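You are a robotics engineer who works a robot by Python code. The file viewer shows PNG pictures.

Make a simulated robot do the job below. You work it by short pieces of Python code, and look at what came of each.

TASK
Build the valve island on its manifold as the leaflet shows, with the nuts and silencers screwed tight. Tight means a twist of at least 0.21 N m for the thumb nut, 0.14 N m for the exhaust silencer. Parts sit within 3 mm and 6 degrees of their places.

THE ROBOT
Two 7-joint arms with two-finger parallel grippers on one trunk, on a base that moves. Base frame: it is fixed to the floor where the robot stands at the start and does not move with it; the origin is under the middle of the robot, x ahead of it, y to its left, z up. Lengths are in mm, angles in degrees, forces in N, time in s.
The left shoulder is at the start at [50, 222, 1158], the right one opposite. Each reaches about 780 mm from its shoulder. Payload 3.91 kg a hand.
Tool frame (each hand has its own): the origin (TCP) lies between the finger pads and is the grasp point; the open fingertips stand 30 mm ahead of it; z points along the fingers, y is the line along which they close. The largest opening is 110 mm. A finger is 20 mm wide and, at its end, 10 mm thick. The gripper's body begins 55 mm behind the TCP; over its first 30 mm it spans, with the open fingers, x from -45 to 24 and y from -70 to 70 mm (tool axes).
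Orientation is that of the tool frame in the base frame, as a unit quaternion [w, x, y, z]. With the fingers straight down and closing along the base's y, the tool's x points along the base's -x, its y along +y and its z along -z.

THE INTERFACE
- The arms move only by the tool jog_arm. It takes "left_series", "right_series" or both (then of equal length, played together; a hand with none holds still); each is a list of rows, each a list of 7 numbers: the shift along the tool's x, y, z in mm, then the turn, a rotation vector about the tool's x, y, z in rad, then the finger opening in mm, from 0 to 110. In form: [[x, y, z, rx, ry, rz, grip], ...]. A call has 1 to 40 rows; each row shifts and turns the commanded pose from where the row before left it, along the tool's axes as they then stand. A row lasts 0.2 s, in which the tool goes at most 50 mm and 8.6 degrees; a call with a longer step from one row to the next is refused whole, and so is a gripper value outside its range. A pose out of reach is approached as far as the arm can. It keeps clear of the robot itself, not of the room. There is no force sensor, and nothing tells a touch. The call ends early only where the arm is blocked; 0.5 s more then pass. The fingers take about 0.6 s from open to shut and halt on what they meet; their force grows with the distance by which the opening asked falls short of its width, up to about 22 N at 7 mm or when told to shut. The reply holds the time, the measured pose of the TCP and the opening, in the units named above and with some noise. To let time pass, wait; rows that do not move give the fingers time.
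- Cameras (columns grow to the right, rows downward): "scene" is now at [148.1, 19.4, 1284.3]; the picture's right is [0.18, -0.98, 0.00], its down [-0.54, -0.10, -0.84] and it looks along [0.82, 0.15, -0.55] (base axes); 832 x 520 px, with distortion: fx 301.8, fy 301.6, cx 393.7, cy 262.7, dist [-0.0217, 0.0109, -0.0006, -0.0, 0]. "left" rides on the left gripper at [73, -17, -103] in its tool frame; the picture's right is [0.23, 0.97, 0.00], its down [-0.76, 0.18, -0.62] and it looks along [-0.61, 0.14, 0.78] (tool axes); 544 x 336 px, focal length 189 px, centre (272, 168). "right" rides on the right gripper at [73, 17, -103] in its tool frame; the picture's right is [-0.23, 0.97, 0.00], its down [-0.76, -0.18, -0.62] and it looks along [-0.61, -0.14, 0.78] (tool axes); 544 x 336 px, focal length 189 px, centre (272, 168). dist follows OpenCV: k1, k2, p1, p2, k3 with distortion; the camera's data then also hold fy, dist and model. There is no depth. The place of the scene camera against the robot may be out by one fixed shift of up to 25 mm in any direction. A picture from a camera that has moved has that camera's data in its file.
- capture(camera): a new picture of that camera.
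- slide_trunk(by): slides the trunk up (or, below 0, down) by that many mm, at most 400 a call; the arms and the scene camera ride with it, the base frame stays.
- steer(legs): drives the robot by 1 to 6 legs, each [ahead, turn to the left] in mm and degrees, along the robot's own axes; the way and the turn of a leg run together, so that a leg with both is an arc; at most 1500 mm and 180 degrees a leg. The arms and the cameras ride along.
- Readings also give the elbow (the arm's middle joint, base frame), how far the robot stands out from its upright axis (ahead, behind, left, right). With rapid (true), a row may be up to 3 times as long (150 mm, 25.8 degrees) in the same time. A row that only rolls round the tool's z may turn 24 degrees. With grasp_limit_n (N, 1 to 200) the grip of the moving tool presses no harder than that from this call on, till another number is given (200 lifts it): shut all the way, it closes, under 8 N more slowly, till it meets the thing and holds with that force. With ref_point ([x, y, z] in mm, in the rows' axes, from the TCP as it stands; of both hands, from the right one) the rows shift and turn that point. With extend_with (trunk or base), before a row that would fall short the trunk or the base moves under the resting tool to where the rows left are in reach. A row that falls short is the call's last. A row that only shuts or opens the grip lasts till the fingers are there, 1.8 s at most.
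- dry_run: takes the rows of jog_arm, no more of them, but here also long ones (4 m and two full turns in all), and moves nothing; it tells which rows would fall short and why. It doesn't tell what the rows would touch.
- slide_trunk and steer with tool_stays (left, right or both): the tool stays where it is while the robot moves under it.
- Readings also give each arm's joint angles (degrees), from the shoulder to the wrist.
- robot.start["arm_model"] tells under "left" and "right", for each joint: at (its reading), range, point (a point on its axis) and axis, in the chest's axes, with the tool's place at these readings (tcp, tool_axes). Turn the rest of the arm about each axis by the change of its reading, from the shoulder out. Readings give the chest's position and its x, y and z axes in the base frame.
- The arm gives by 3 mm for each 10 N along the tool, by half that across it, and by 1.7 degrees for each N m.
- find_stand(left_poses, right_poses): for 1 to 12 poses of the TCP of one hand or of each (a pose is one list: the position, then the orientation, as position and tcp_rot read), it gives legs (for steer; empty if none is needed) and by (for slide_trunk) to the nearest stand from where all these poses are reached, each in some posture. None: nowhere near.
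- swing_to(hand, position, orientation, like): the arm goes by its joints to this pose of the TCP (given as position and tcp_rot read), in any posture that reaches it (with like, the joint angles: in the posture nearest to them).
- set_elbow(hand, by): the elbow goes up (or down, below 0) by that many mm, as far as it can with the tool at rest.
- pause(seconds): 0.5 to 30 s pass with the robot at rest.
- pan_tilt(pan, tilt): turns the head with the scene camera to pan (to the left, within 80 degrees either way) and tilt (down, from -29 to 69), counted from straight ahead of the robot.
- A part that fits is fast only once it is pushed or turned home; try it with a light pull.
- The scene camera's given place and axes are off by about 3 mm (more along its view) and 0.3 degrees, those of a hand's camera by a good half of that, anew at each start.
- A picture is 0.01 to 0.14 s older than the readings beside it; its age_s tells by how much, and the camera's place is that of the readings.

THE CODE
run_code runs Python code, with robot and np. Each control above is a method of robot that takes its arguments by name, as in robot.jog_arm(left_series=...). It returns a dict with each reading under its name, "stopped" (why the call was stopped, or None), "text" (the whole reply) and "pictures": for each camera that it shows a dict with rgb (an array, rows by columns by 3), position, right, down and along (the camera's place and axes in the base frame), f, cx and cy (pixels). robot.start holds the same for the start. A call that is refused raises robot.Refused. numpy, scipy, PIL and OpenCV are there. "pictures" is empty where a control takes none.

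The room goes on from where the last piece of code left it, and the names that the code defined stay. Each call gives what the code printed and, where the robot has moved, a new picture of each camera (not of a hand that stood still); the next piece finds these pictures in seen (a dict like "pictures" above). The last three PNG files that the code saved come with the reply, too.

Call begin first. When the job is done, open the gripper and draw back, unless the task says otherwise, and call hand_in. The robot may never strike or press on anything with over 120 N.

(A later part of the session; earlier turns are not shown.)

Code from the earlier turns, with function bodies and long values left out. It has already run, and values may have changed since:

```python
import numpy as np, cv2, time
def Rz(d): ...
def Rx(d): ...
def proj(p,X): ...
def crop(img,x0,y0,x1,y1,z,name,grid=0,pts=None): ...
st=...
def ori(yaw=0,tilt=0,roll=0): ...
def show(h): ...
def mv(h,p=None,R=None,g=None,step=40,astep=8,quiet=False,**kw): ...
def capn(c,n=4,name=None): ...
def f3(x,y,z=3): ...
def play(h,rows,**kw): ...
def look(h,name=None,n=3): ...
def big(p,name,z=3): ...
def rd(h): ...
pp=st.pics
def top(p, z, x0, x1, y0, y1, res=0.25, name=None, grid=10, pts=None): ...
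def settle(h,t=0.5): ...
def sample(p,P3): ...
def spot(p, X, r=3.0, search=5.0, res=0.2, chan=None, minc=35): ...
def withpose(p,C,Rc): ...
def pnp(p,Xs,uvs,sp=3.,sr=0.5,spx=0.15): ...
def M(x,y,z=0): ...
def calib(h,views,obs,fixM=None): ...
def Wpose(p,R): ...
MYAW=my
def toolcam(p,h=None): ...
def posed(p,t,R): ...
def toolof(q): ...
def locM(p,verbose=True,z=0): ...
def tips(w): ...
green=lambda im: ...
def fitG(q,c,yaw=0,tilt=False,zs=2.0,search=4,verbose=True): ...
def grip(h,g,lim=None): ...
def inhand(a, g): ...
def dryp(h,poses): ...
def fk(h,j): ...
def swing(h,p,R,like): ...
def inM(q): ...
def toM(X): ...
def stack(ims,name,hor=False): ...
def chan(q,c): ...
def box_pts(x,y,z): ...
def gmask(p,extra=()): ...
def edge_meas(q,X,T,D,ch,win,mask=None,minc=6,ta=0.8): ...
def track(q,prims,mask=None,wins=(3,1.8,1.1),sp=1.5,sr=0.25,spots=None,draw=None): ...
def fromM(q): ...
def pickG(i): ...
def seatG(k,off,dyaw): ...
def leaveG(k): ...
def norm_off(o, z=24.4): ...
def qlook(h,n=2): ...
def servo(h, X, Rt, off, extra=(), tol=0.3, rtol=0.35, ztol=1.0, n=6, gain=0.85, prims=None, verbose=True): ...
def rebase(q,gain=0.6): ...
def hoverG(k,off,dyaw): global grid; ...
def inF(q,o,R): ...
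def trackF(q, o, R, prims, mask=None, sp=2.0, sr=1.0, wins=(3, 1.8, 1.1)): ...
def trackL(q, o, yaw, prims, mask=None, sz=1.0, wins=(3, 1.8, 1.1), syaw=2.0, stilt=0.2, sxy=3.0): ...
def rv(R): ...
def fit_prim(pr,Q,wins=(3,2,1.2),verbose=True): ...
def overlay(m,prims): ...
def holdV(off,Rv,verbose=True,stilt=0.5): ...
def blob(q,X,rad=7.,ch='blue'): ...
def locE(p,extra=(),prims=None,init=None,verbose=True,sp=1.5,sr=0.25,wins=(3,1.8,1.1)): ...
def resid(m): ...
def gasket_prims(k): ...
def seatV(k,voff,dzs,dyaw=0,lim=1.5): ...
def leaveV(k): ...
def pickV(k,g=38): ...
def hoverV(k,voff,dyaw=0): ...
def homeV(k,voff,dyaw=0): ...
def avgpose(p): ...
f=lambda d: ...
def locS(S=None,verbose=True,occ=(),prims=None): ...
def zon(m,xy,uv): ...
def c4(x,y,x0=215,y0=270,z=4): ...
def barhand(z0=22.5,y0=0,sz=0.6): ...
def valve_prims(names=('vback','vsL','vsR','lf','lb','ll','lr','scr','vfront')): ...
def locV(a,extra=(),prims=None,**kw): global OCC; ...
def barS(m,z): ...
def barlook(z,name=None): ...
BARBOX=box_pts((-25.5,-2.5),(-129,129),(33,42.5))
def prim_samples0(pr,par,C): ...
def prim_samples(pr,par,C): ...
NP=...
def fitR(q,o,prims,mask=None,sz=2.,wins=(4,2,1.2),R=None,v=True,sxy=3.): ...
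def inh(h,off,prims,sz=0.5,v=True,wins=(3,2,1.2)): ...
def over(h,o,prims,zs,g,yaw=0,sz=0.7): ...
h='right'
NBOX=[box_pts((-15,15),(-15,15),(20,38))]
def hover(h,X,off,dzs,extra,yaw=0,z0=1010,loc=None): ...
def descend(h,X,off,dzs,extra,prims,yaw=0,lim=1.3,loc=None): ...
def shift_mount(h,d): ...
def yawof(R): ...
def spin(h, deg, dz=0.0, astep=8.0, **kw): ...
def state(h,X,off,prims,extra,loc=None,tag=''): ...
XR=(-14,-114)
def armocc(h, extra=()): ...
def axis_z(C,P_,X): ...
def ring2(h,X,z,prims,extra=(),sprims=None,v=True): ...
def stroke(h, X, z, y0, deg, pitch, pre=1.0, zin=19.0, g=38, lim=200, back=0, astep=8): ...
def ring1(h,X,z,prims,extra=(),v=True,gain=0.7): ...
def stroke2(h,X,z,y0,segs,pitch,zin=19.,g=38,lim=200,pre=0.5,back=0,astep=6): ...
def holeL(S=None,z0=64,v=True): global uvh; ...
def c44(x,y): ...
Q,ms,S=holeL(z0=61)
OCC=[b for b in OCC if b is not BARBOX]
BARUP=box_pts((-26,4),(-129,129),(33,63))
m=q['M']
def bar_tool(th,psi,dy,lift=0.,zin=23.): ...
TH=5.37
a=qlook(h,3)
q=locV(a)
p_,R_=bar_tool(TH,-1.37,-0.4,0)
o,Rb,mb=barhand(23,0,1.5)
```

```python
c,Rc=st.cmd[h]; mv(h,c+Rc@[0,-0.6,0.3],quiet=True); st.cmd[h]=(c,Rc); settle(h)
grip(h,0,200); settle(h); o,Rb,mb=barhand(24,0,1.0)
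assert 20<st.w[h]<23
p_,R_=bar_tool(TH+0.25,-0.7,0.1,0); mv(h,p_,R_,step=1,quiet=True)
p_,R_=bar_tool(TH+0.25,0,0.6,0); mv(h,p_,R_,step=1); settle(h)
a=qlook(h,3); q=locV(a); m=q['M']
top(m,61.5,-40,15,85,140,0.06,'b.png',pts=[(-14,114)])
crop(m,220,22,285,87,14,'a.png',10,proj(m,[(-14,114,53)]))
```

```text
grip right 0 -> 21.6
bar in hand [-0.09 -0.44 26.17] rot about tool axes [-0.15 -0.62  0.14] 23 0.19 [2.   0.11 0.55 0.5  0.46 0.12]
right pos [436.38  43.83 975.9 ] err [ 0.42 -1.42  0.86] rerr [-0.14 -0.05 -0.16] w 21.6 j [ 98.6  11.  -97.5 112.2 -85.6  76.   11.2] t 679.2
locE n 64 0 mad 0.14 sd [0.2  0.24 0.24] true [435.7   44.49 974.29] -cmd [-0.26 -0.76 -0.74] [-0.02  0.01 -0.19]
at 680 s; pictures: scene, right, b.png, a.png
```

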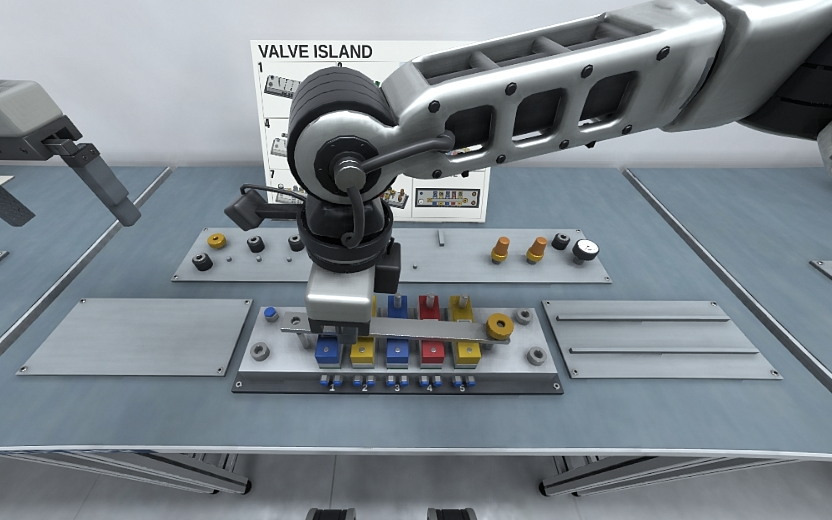

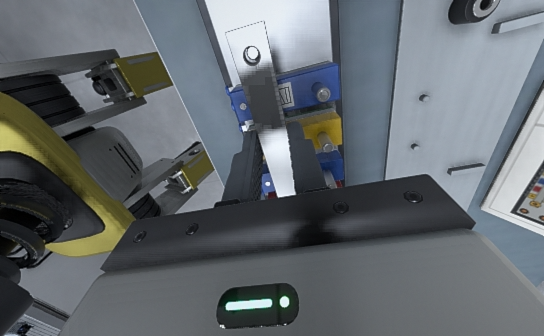

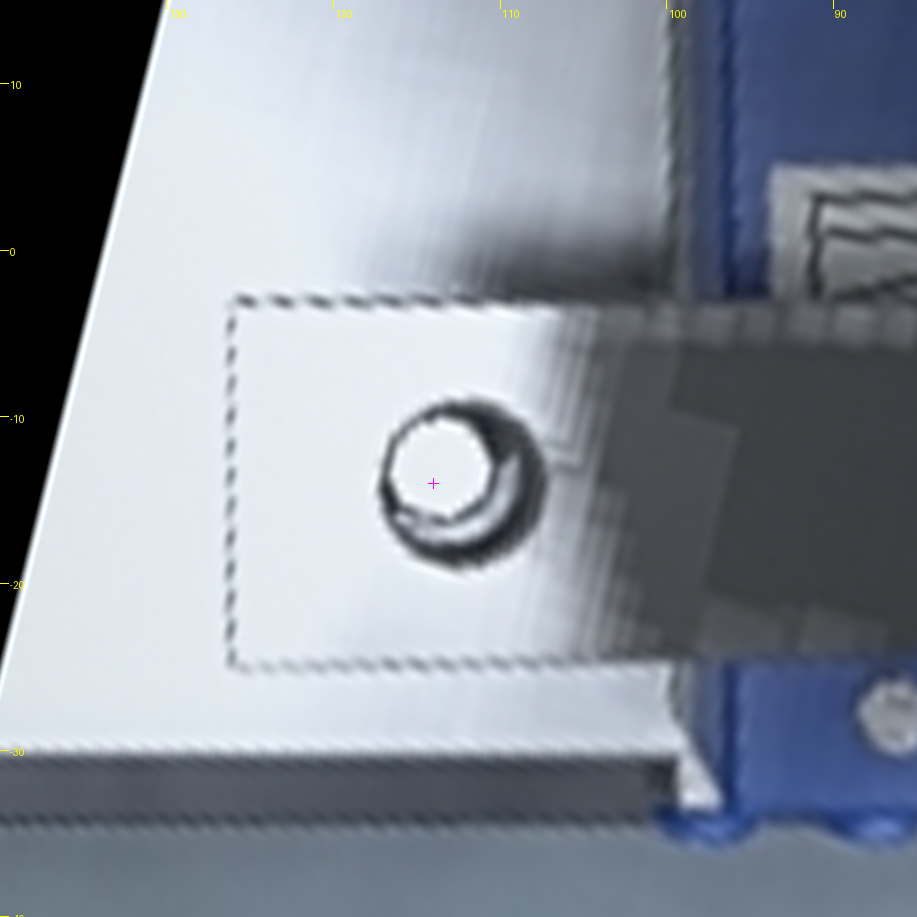

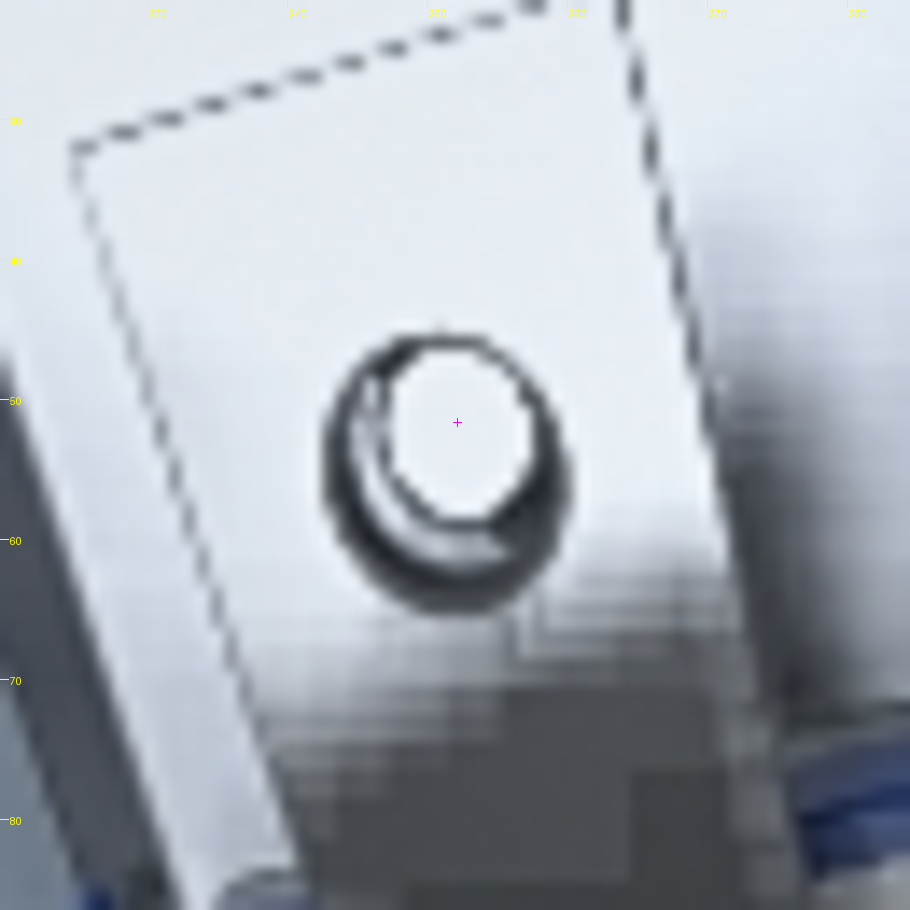

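```python
ims=[]
for th,dy in((5.3,1.3),(4.3,1.2),(3,0.9),(1.5,0.7),(0.1,0.5)):
    p_,R_=bar_tool(th,0,dy,0); mv(h,p_,R_,step=1,quiet=True); settle(h)
    a=qlook(h,2); q=locV(a); m=q['M']; zt=41.7+206.5*np.sin(np.radians(th))
    ims.append(top(m,zt,-30,2,100,132,0.11,True,grid=0,pts=[(-14,114)]))
    if q['T'][0][2]-st.cmd[h][0][2]>2: print('stalled'); break
stack(ims,'a.png',True)
S=capn('scene',4); crop(S,240,280,540,400,5,'b.png',10);
```

```text
locE n 64 0 mad 0.14 sd [0.2  0.22 0.22] true [435.86  44.96 973.98] -cmd [-0.12 -1.25 -0.25] [-0.07  0.36 -0.11]
locE n 59 0 mad 0.12 sd [0.2  0.24 0.23] true [435.25  45.98 971.23] -cmd [-0.73 -0.88 -0.46] [-0.31  0.   -0.05]
locE n 61 0 mad 0.08 sd [0.19 0.23 0.22] true [435.75  46.82 968.47] -cmd [-0.24 -0.65  0.1 ] [-0.03  0.27 -0.16]
locE n 56 0 mad 0.09 sd [0.18 0.23 0.21] true [435.91  47.76 964.36] -cmd [-0.08 -0.48 -0.16] [-0.1   0.11 -0.25]
locE n 55 0 mad 0.10 sd [0.17 0.23 0.21] true [435.5   48.23 961.02] -cmd [-0.5  -0.62  0.11] [-0.03 -0.12 -0.03]
at 687 s; pictures: scene, right, a.png, b.png
```

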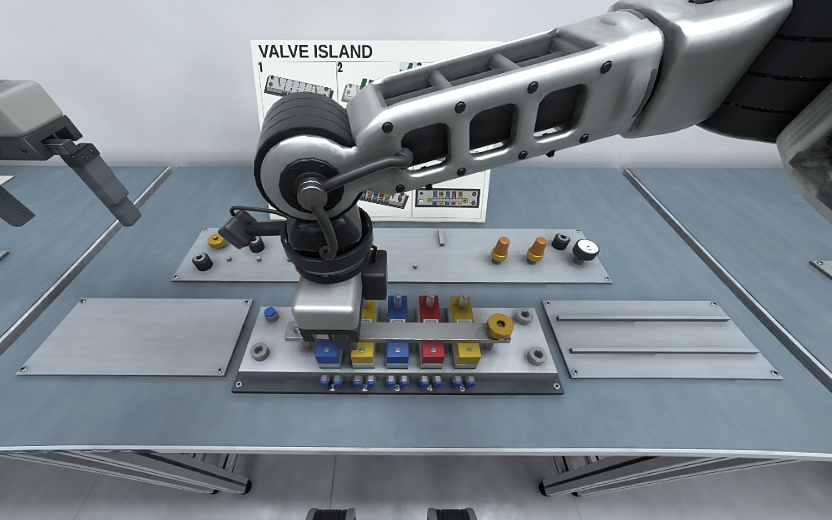

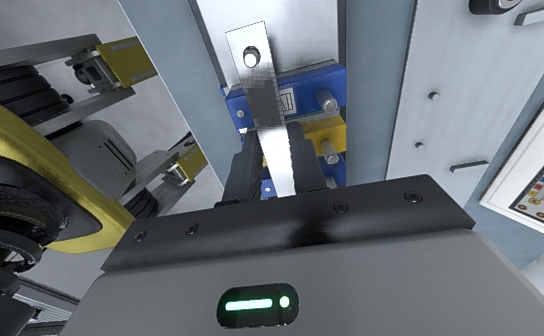

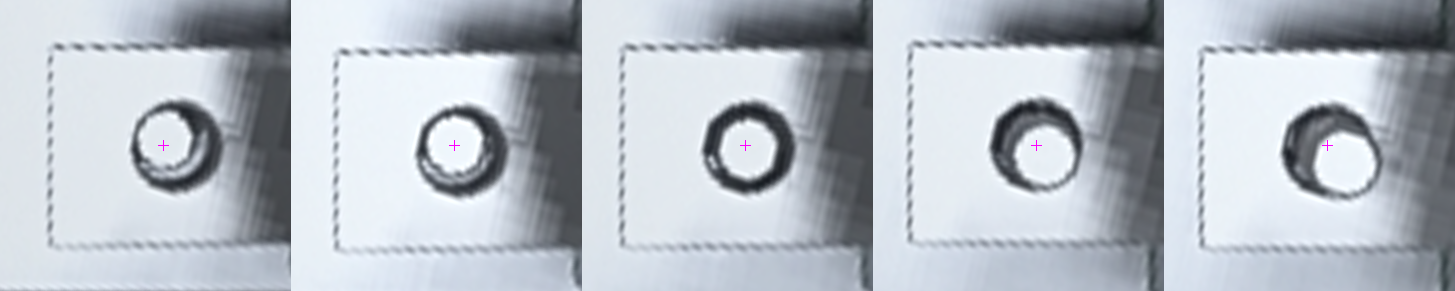

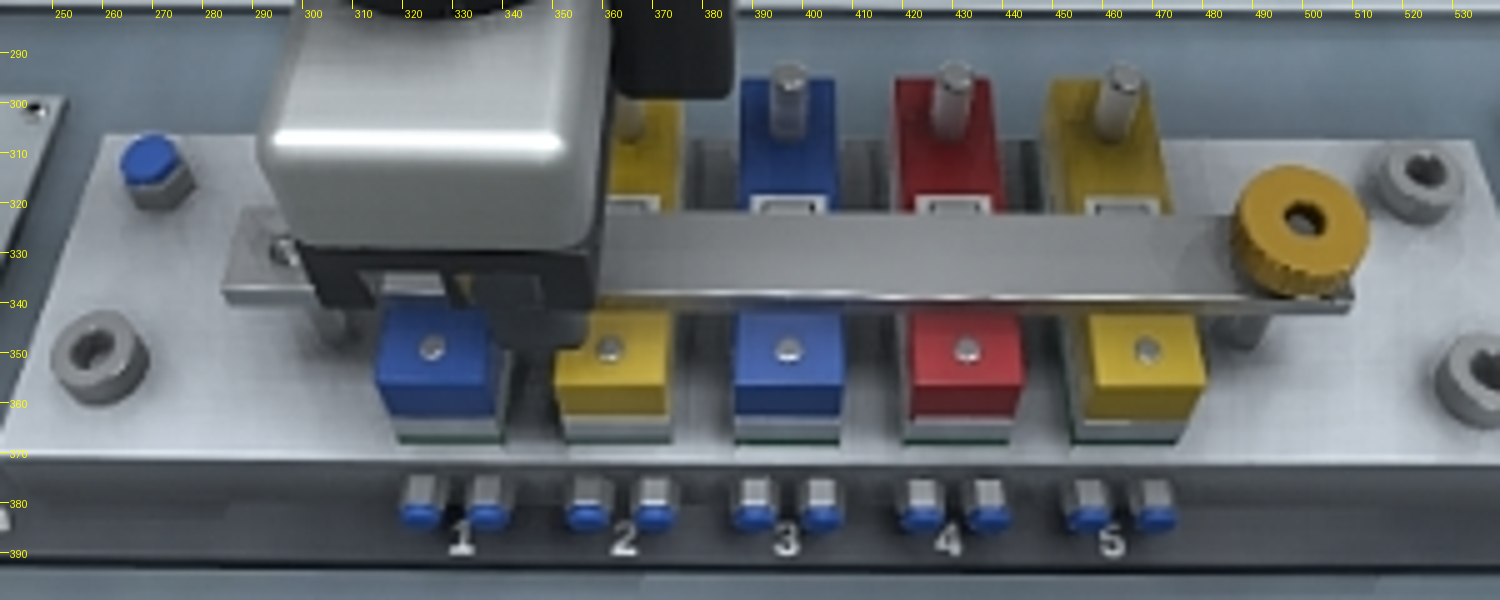

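```python
grip(h,30); settle(h)
mv(h,st.cmd[h][0]+[0,0,30],step=8,quiet=True); mv(h,st.cmd[h][0]*[1,1,0]+[0,0,1030],step=20,quiet=True)
mv(h,[470,-100,1040],ori(),g=50,step=25,quiet=True); mv(h,[500,-330,1050],ori(),step=30,quiet=True)
OCC=[b for b in OCC if b is not BARUP]+[BARBOX,box_pts((-28.5,0.5),(-128.5,-99.5),(42,58))]
h='left'
mv(h,[620,300,1000],ori(),g=44,step=30); settle(h); look(h,'w0')
mv(h,[647,305,965],ori(),step=20); settle(h); a=look(h,'w1')
stack([top(avgpose(pp[v]),882,590,680,220,340,0.16,True) for v in('w0','w1')],'a.png',True); big(a,'b.png')
```

```text
grip right 30 -> 30.4
left pos [ 618.79  300.83 1001.9 ] err [-1.21  0.83  1.9 ] rerr [-0.24 -0.08  0.02] w 44.6 j [  85.9   51.8  -78.2   86.7  -92.9   98.1 -145.5] t 697.1
w0 cam-meas [  73.06  -17.14 -101.33] cam-cmd [  74.43  -16.   -103.4 ]
left pos [646.82 304.6  966.3 ] err [-0.18 -0.4   1.3 ] rerr [-0.24 -0.08  0.02] w 44.6 j [  83.    47.5  -79.7   77.8  -95.5   93.8 -150.4] t 698.7
w1 cam-meas [  70.85  -14.36 -102.14] cam-cmd [  71.33  -14.2  -103.3 ]
at 699 s; pictures: scene, right, left, a.png, b.png
```

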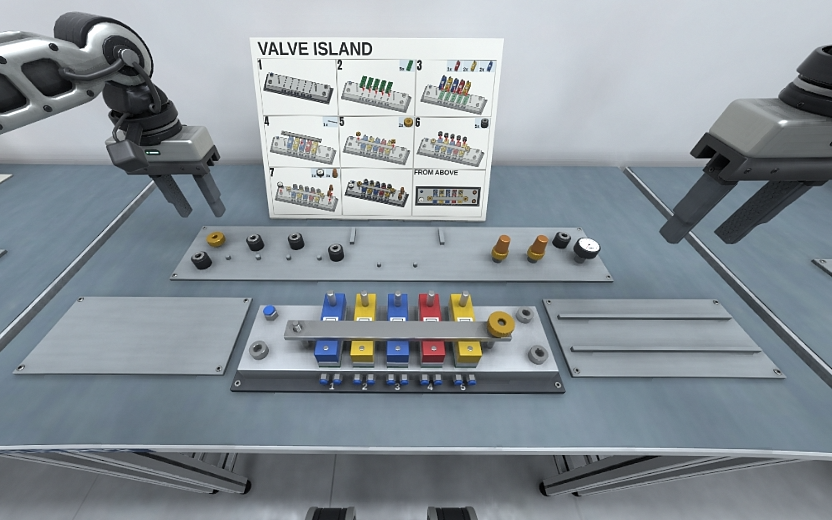

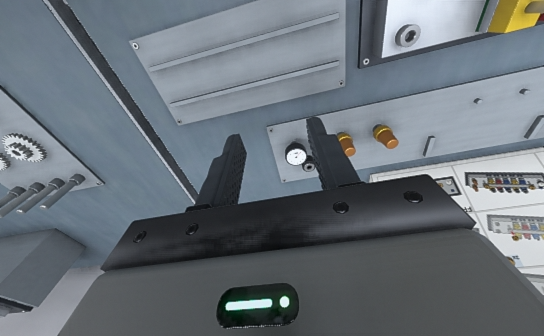

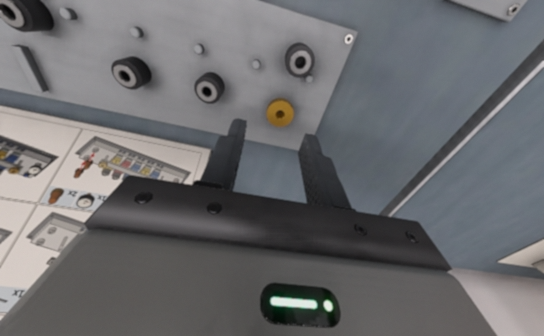

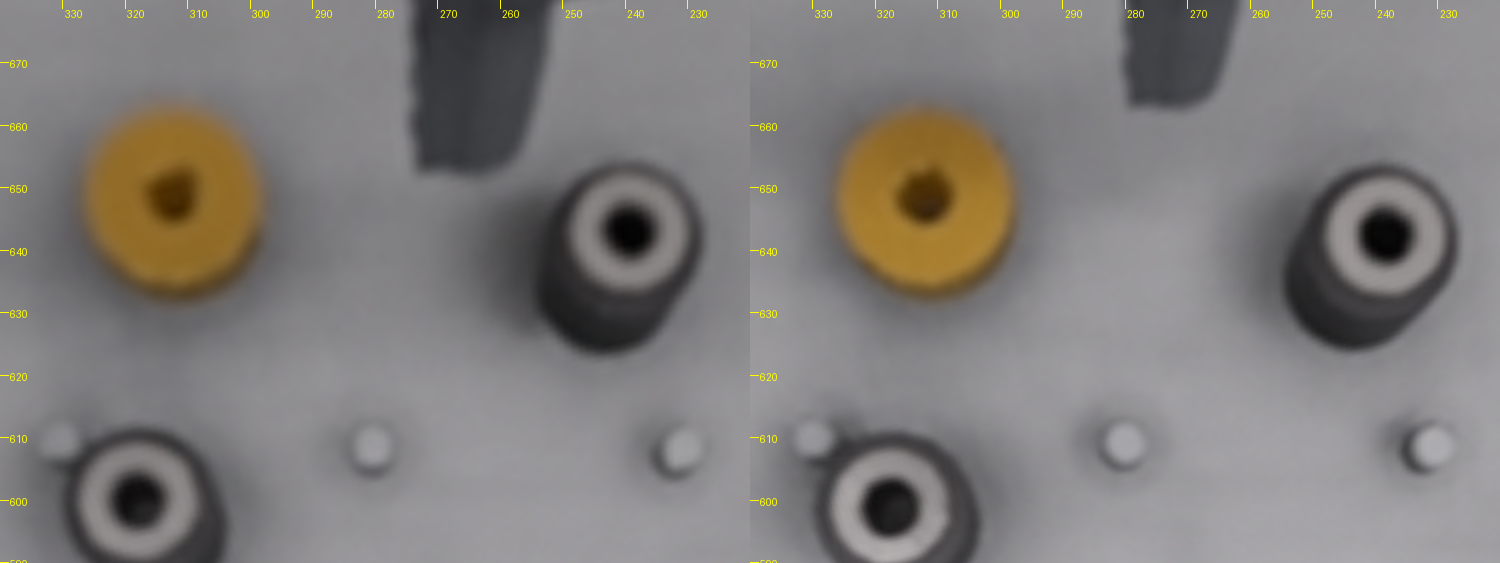

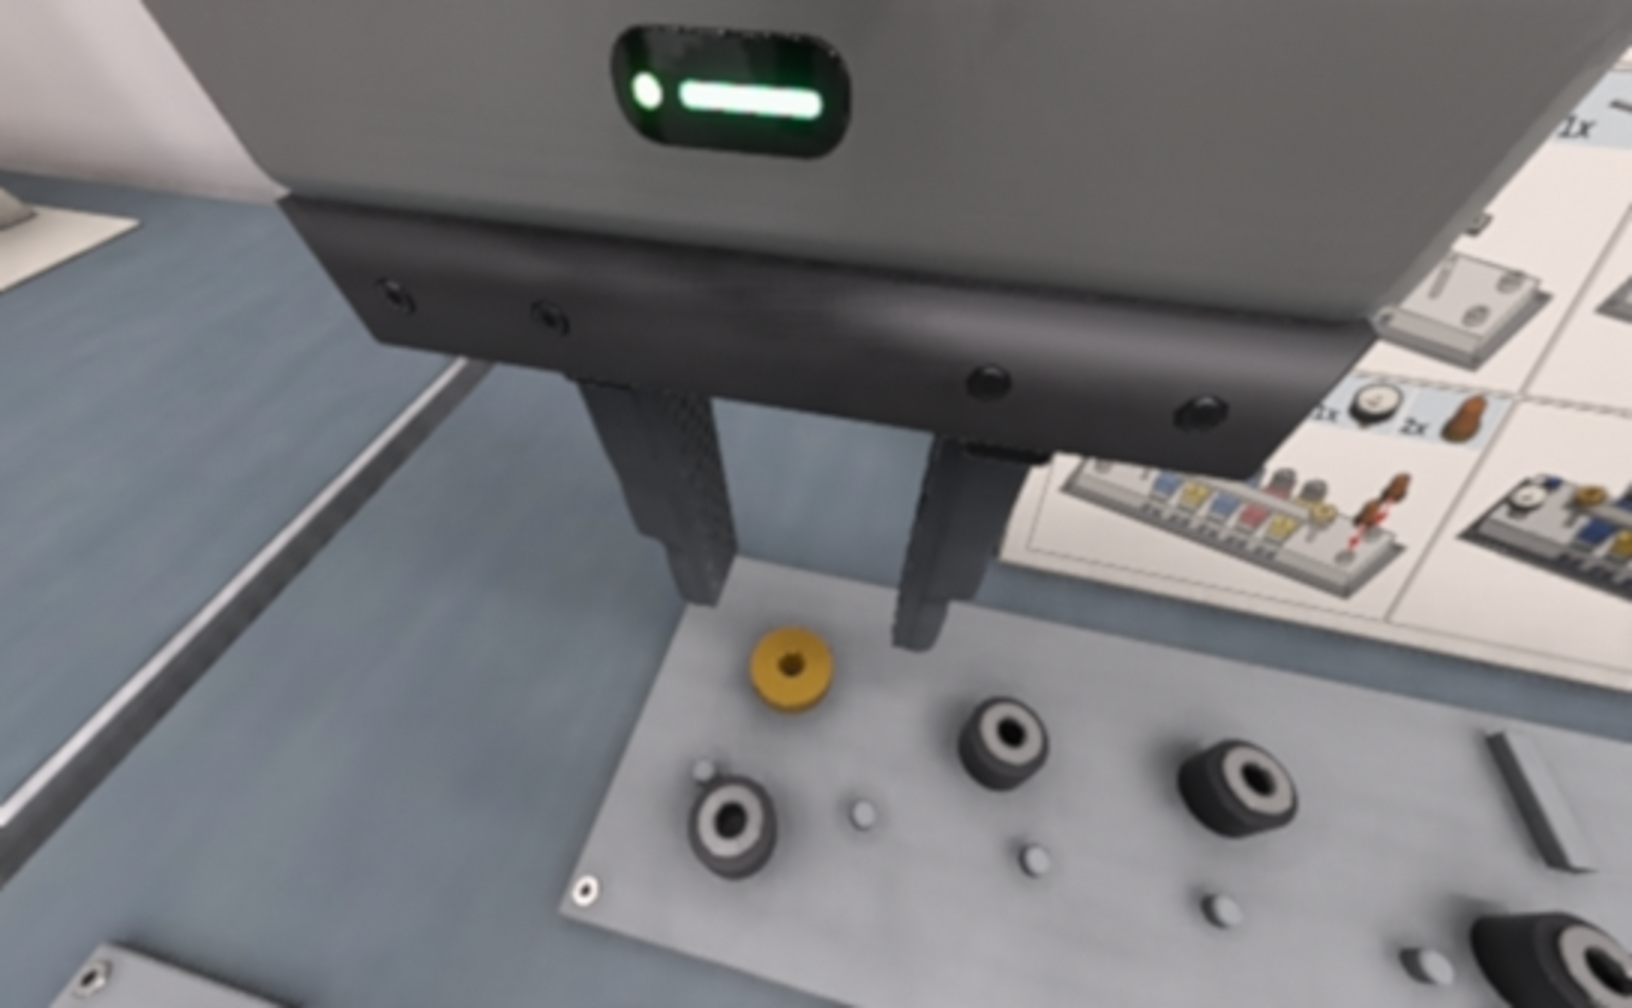

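```python
c,Rc=st.cmd[h]; st.cmd[h]=(c+[-0.5,0,1.2],Rc)
o=over(h,[648.5,312,881.6],NP,[940,920,910],40,sz=0.5)
mv(h,[o[0],o[1],881.6+21],step=4); settle(h)
off,m,a=inh(h,[0,0,21],NP,sz=1.5)
grip(h,0,200); settle(h); off,m,a=inh(h,off,NP,sz=1.5)
mv(h,st.cmd[h][0]+[0,0,15],step=4); settle(h); off,m,a=inh(h,off,NP,sz=1.5); off2,m,a=inh(h,[0,0,21],NP,sz=0.3)
crop(m,230,105,310,185,10,'a.png',20,overlay(m,NP))
```

```text
ring [648.55 313.06 881.31] 42 0.33 [0.27 0.12 0.47]
  meas-cmd [ 0.18 -0.97 -0.3 ]
ring [649.04 313.27 880.87] 46 0.32 [0.24 0.09 0.41]
  meas-cmd [-0.42 -0.08 -2.4 ]
ring [649.59 313.25 880.63] 46 0.27 [0.24 0.1  0.4 ]
  meas-cmd [-1.78 -1.07 -0.3 ]
left pos [649.47 312.57 901.4 ] err [-0.12 -0.68 -1.2 ] rerr [-0.24 -0.08  0.02] w 40.2 j [  76.7   46.9  -81.5   74.7  -98.2   86.2 -152.6] t 703.6
 in hand [ 0.6   0.16 21.76] 47 0.21 [0.32 0.11 0.52]
 grip left 0 -> 27.1
 in hand [ 0.44  0.22 22.18] 49 0.19 [0.32 0.12 0.53]
left pos [648.58 312.74 917.5 ] err [-1.01 -0.51 -0.1 ] rerr [-0.26 -0.19  0.02] w 27.1 j [  78.1   47.2  -80.9   75.5  -97.6   88.  -152.3] t 706.3
 in hand [ 0.21  0.34 22.87] 49 0.25 [0.32 0.12 0.53]
 in hand [ 1.15 -0.02 21.25] 48 0.47 [0.19 0.1  0.27]
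at 707 s; pictures: scene, left, a.png
```

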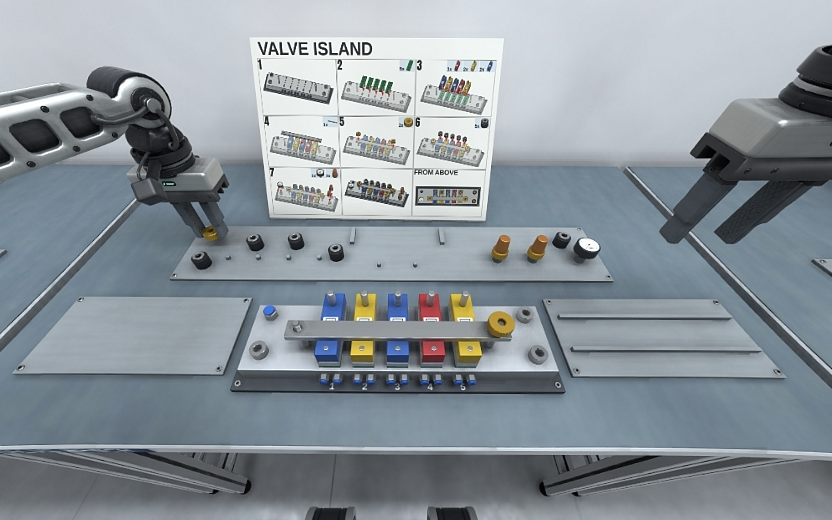

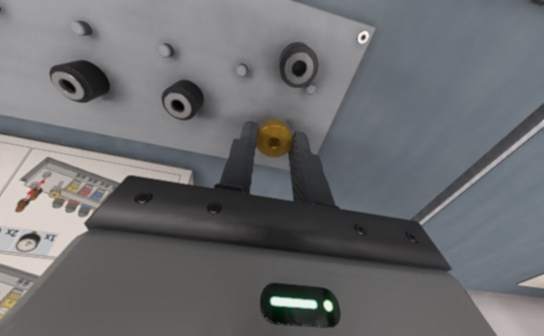

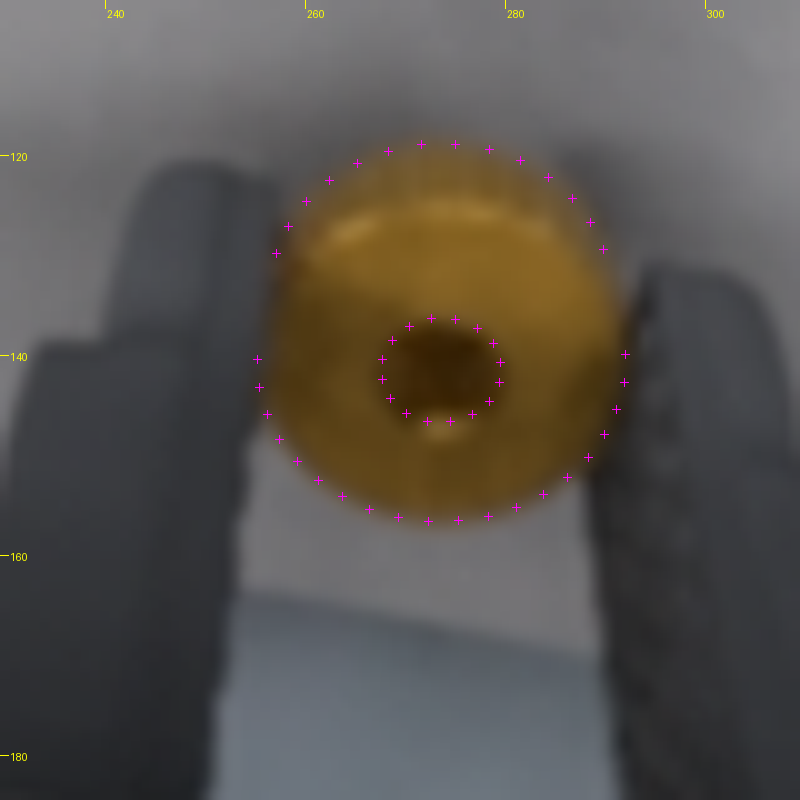

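```python
noffL=np.array([0.85,0.1,21.7]); XL=(-14,114)
mv(h,st.cmd[h][0]*[1,1,0]+[0,0,1010],step=20,quiet=True)
q=hover(h,XL,noffL,[84,79,75,71.5],NBOX); resid(q['M'])
q=descend(h,XL,noffL,[69,67,65,63.5,62,60.5,59],NBOX,NP)
S=capn('scene',4); crop(S,255,285,335,355,12,'a.png',10)
```

```text
84 part [ 0.46 -0.75 82.34] rot [-0.33  0.24  0.09] n 175 mad 0.16 sd [0.31 0.2  0.2 ]
79 part [ 0.63 -0.42 78.59] rot [-0.25 -0.33 -0.37] n 168 mad 0.19 sd [0.3  0.2  0.19]
75 part [ 0.21  0.53 74.89] rot [ 0.23 -0.29  0.12] n 165 mad 0.19 sd [0.29 0.19 0.18]
71.5 part [ 0.39 -0.41 71.43] rot [0.2  0.16 0.12] n 170 mad 0.20 sd [0.28 0.19 0.17]
{'front': (59, 0.23), 'back': (3, -0.05), 'endL': (16, 0.06), 'baseF': (51, 0.01), 'gaugeH': (14, 0.13), 'bossG': (5, 0.05), 'scr-11': (10, 0.16), 'spot': (12, -0.05)}
69 true-cmd [-0.08  0.8  -0.47] meas-cmd [-1.05  0.08  0.16] in hand [ 0.98  0.2  21.9 ] part [-0.31  0.93 68.34]
67 true-cmd [0.05 0.5  0.12] meas-cmd [-0.28 -0.16  1.36] in hand [ 0.89  0.08 21.9 ] part [-0.09  0.55 66.92]
65 true-cmd [0.22 0.32 0.38] meas-cmd [-1.92 -0.39  0.06] in hand [ 0.95  0.13 21.93] part [ 0.06  0.41 65.16]
63.5 true-cmd [ 0.25  0.26 -0.29] meas-cmd [-0.17  0.54  0.66] in hand [ 1.13  0.14 21.94] part [-0.12  0.37 62.97]
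62 true-cmd [0.26 0.16 0.21] meas-cmd [ 0.29 -1.38  0.76] in hand [ 1.11  0.14 21.88] part [-0.02  0.26 62.03]
60.5 true-cmd [0.52 0.18 0.49] meas-cmd [-0.25 -0.06  1.06] in hand [ 1.08  0.06 22.11] part [ 0.27  0.18 60.58]
59 true-cmd [ 0.53 -0.06  1.94] meas-cmd [-0.25 -0.06  2.56] in hand [ 1.2   0.09 21.99] part [ 0.16  0.01 60.65]
stalled
at 725 s; pictures: scene, left, a.png
```

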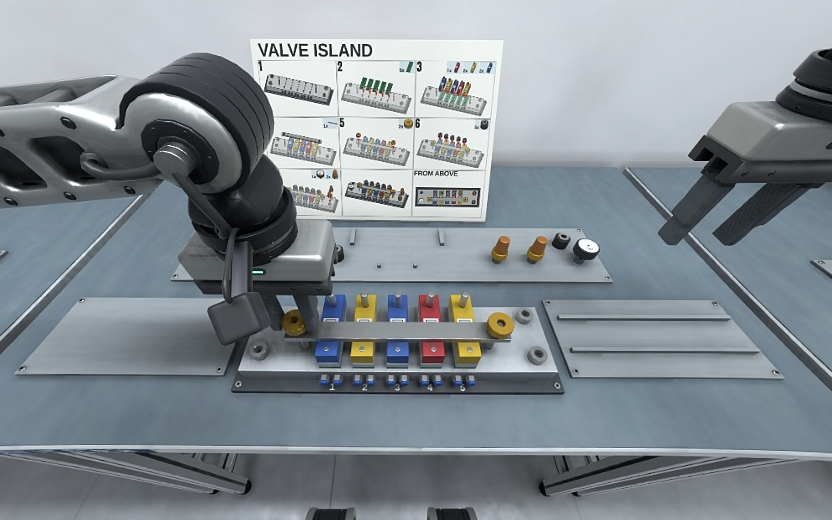

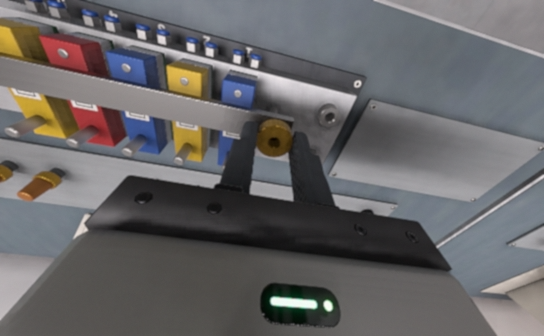

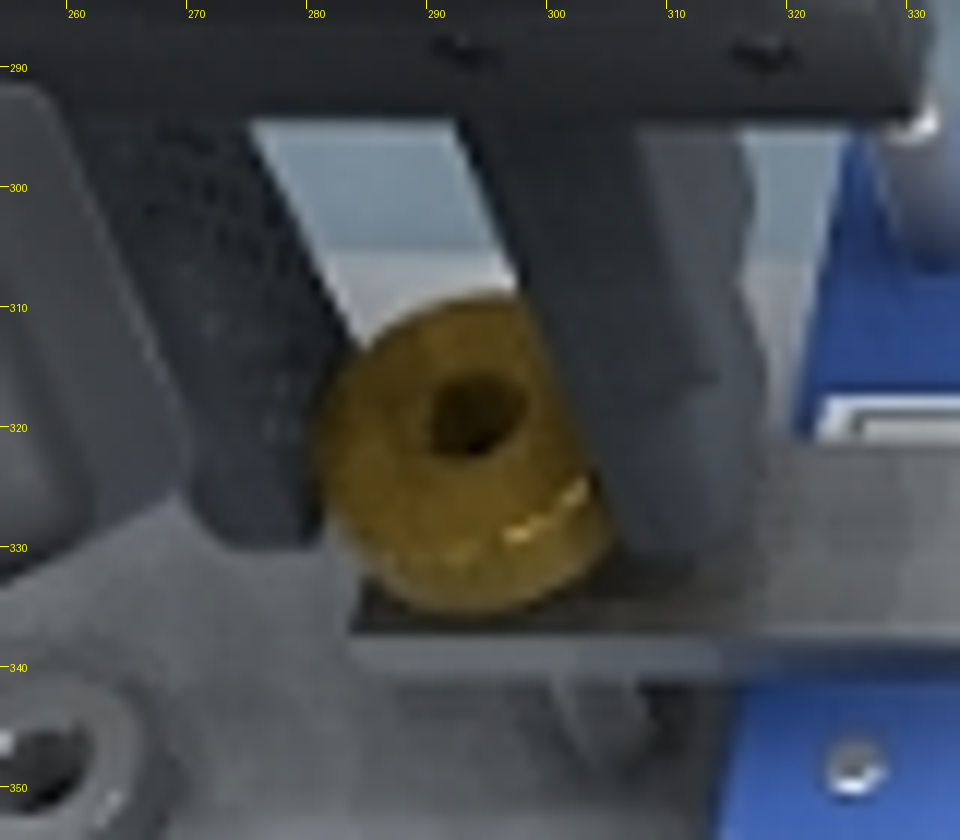

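```python
import inspect
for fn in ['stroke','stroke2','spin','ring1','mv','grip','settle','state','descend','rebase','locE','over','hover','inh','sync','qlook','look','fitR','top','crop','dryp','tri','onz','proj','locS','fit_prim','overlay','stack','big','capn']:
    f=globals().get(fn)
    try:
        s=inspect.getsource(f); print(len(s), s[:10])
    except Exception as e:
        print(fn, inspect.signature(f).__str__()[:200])
print([k for k in st.__dict__])
for h in ['left','right']:
    print(h, np.round(st.cmd[h][0],2), np.round(st.meas[h][0],2), st.w[h], np.round(st.j[h],1))
print(NP, NBOX, XL, XR)
```

```text
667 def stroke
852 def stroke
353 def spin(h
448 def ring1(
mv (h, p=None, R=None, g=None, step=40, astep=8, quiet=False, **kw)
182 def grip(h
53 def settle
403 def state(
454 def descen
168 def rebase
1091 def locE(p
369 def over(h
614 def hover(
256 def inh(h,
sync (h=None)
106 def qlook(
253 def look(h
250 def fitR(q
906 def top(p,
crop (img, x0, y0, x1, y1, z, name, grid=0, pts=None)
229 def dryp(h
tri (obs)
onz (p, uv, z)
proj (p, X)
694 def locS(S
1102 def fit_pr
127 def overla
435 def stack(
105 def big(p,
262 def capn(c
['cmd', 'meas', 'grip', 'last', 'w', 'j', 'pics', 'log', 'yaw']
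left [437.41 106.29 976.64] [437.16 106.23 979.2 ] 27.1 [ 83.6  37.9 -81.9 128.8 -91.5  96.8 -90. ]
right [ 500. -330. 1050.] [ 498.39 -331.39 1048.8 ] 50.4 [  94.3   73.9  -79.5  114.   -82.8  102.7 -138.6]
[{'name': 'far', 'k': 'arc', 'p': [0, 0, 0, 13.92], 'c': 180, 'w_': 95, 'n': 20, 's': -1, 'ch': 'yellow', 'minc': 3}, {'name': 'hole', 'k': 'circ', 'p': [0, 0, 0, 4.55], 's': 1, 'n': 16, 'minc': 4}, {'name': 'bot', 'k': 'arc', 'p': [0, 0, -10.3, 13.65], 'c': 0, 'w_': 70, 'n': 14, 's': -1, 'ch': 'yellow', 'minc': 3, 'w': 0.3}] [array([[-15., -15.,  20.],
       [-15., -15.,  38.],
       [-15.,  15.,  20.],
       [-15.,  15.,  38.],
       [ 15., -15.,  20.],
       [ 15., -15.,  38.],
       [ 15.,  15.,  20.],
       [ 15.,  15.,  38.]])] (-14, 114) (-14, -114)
at 725 s; pictures: none, as the robot has not moved
```

```python
q,o,a=state('left',XL,np.array([1.0,0.1,21.9]),NP,NBOX)
big(a,'a.png',2)
```

```text
 yaw -0 j7 -90 w 27.1 true-cmd [ 0.5  -0.16  1.96] [0.27 0.01 0.16] meas-cmd [-0.25 -0.06  2.56] in hand [ 1.05  0.03 22.19] part [ 0.29 -0.12 60.47] n 162 sdz 0.17
at 725 s; pictures: scene, a.png
```

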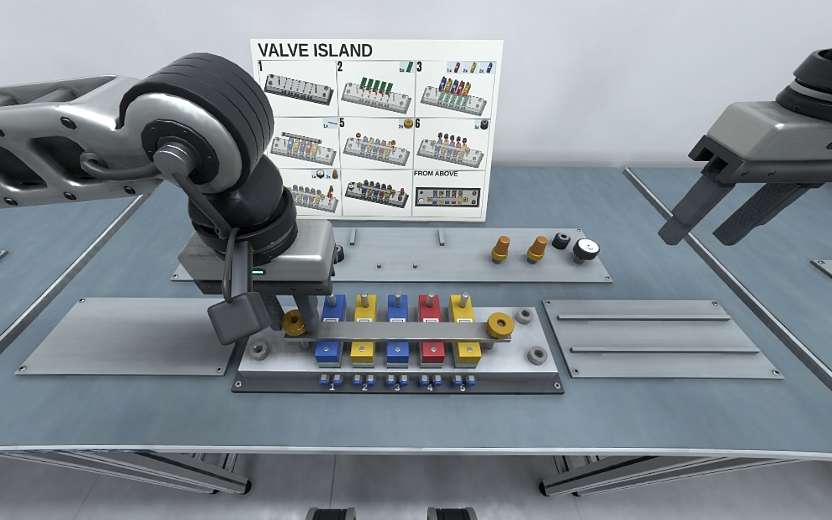

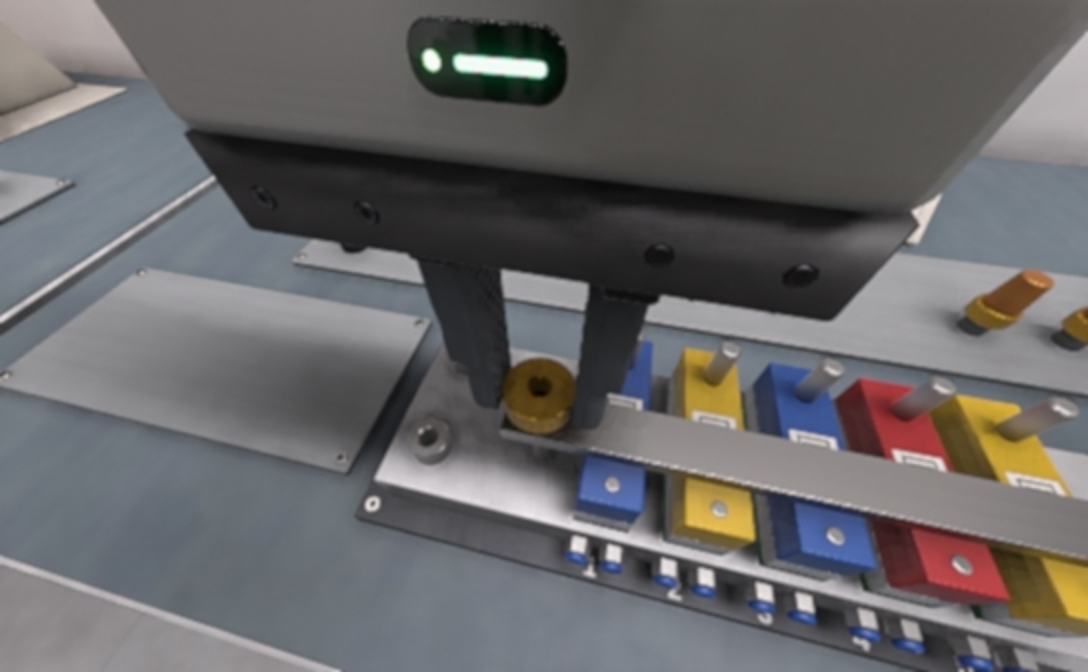

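```python
h='left'; st.yaw=0
c,Rc=st.cmd[h]
mv(h,c+[0,0,1.3],Rc,step=1,quiet=True); settle(h)
grip(h,38,200)
mv(h,M(XL[0],XL[1],60.6+19),ori(MYAW),step=2,quiet=True)
for i in range(2):
    z,q,a=ring1(h,XL,60.6,NP,NBOX)
    mv(h,M(XL[0],XL[1],60.6+19),ori(MYAW),step=2,quiet=True)
z,q,a=ring1(h,XL,60.6,NP,NBOX,gain=0.4)
big(a,'a.png',2)
```

```text
grip left 38 -> 38.1
free fit [ 0.97 -0.06 59.35] on axis z 60.88 (off 0.29) n 45 mad 0.30 | true-cmd [ 0.39 -0.31  0.76] [ 0.34  0.1  -0.33]
free fit [ 1.63 -0.03 58.94] on axis z 61.46 (off 0.41) n 48 mad 0.55 | true-cmd [-0.72 -0.12 -0.14] [-0.14  0.05  0.17]
free fit [ 0.81 -0.2  59.83] on axis z 61.04 (off 0.39) n 46 mad 0.35 | true-cmd [ 0.36 -0.02 -0.05] [-0.17  0.06  0.16]
at 730 s; pictures: scene, left, a.png
```

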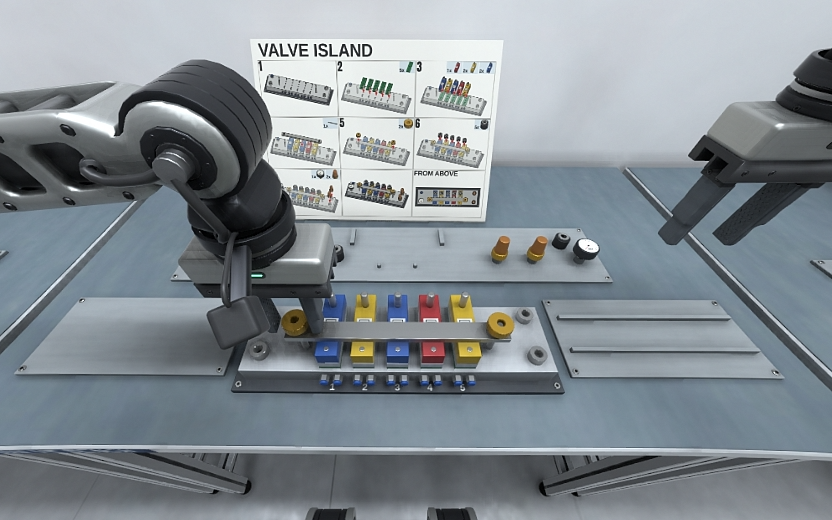

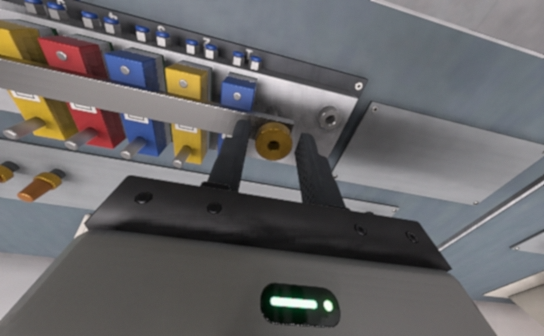

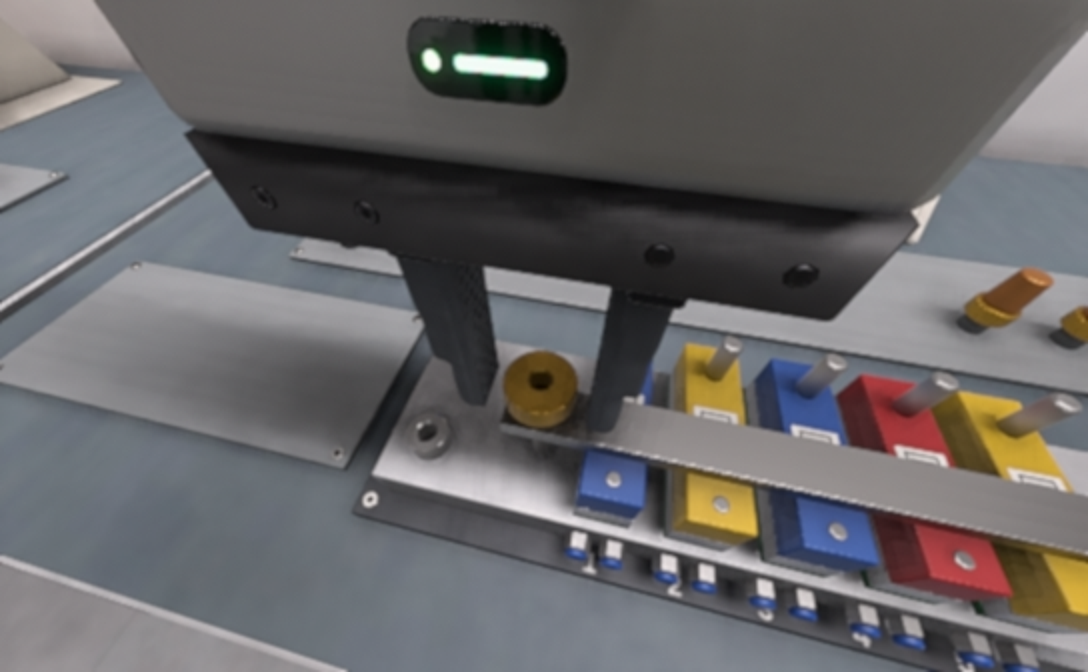

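```python
stroke2(h,XL,60.8,256,[326],1.25,pre=0.8,astep=8)
mv(h,M(XL[0],XL[1],60+19),ori(MYAW),step=2,quiet=True)
for i in range(2): z,q,a=ring1(h,XL,60,NP,NBOX,gain=0.4)
big(a,'a.png',2)
```

```text
open: lag [ 0.04 -0.44  0.01]
 grip left 0 -> 27.1
  yaw -70 meas-cmd [-1.07 -0.49  1.59] lag now -0.09 settled [-0.17 -0.11 -0.09] cam 0.14 w 27.1
 grip left 38 -> 38.2
  let go: lag [-0.17 -0.11 -0.09] cam 0.16
free fit [ 0.7  -0.16 58.54] on axis z 59.59 (off 0.31) n 44 mad 0.26 | true-cmd [-0.11  0.43  0.99] [ 0.1  -0.09 -0.11]
free fit [ 0.81 -0.05 58.51] on axis z 59.79 (off 0.23) n 45 mad 0.31 | true-cmd [-0.    0.33  0.59] [ 0.03  0.01 -0.05]
at 750 s; pictures: scene, a.png
```

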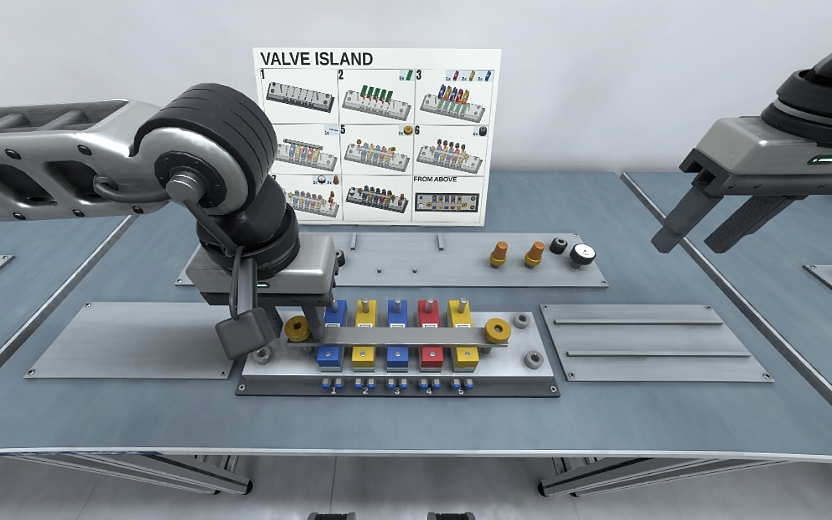

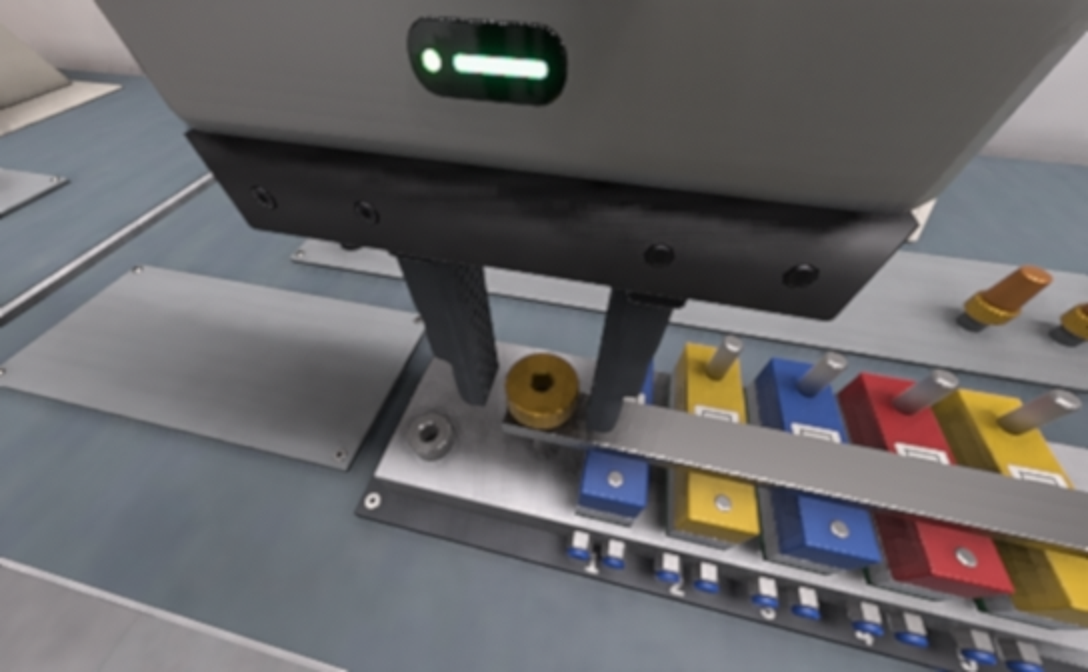

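```python
z=59.7
for k in range(2):
    stroke2(h,XL,z-0.3,256,[326],1.25,pre=0.3,astep=8)
    mv(h,M(XL[0],XL[1],z-1.13+19),ori(MYAW),step=2,quiet=True)
    zs=[ring1(h,XL,z-1.13,NP,NBOX,gain=0.4) for i in range(2)]
    z=np.mean([t[0] for t in zs]); a=zs[-1][2]; print('z',z)
big(a,'a.png',2)
```

```text
open: lag [ 0.17 -0.37  0.06]
 grip left 0 -> 27.1
  yaw -70 meas-cmd [-0.91  1.75  1.79] lag now 0.14 settled [-0.21 -0.13  0.14] cam 0.54 w 27.1
 grip left 38 -> 37.9
  let go: lag [-0.21 -0.13  0.14] cam 0.53
free fit [ 0.93 -0.38 57.31] on axis z 58.65 (off 0.58) n 46 mad 0.27 | true-cmd [-0.15 -0.21  1.62] [ 0.29  0.06 -0.12]
free fit [ 1.1  -0.27 57.13] on axis z 58.78 (off 0.52) n 47 mad 0.33 | true-cmd [-0.04  0.01  1.09] [ 0.09  0.04 -0.08]
z 58.7168288842739
  open: lag [-0.09 -0.4   0.08]
 grip left 0 -> 27.0
  yaw -70 meas-cmd [-2.15  0.77  1.57] lag now 0.16 settled [-0.47 -0.37  0.16] cam 0.21 w 26.9
 grip left 38 -> 38.0
  let go: lag [-0.39 -0.29  0.05] cam 0.18
free fit [ 1.04 -0.17 55.78] on axis z 57.38 (off 0.40) n 47 mad 0.23 | true-cmd [-0.32  0.32  2.37] [-0.21 -0.23  0.35]
free fit [ 1.16 -0.11 55.71] on axis z 57.53 (off 0.37) n 47 mad 0.26 | true-cmd [-0.17  0.27  1.32] [-0.16 -0.08  0.19]
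z 57.45079365513054
at 788 s; pictures: scene, a.png
```

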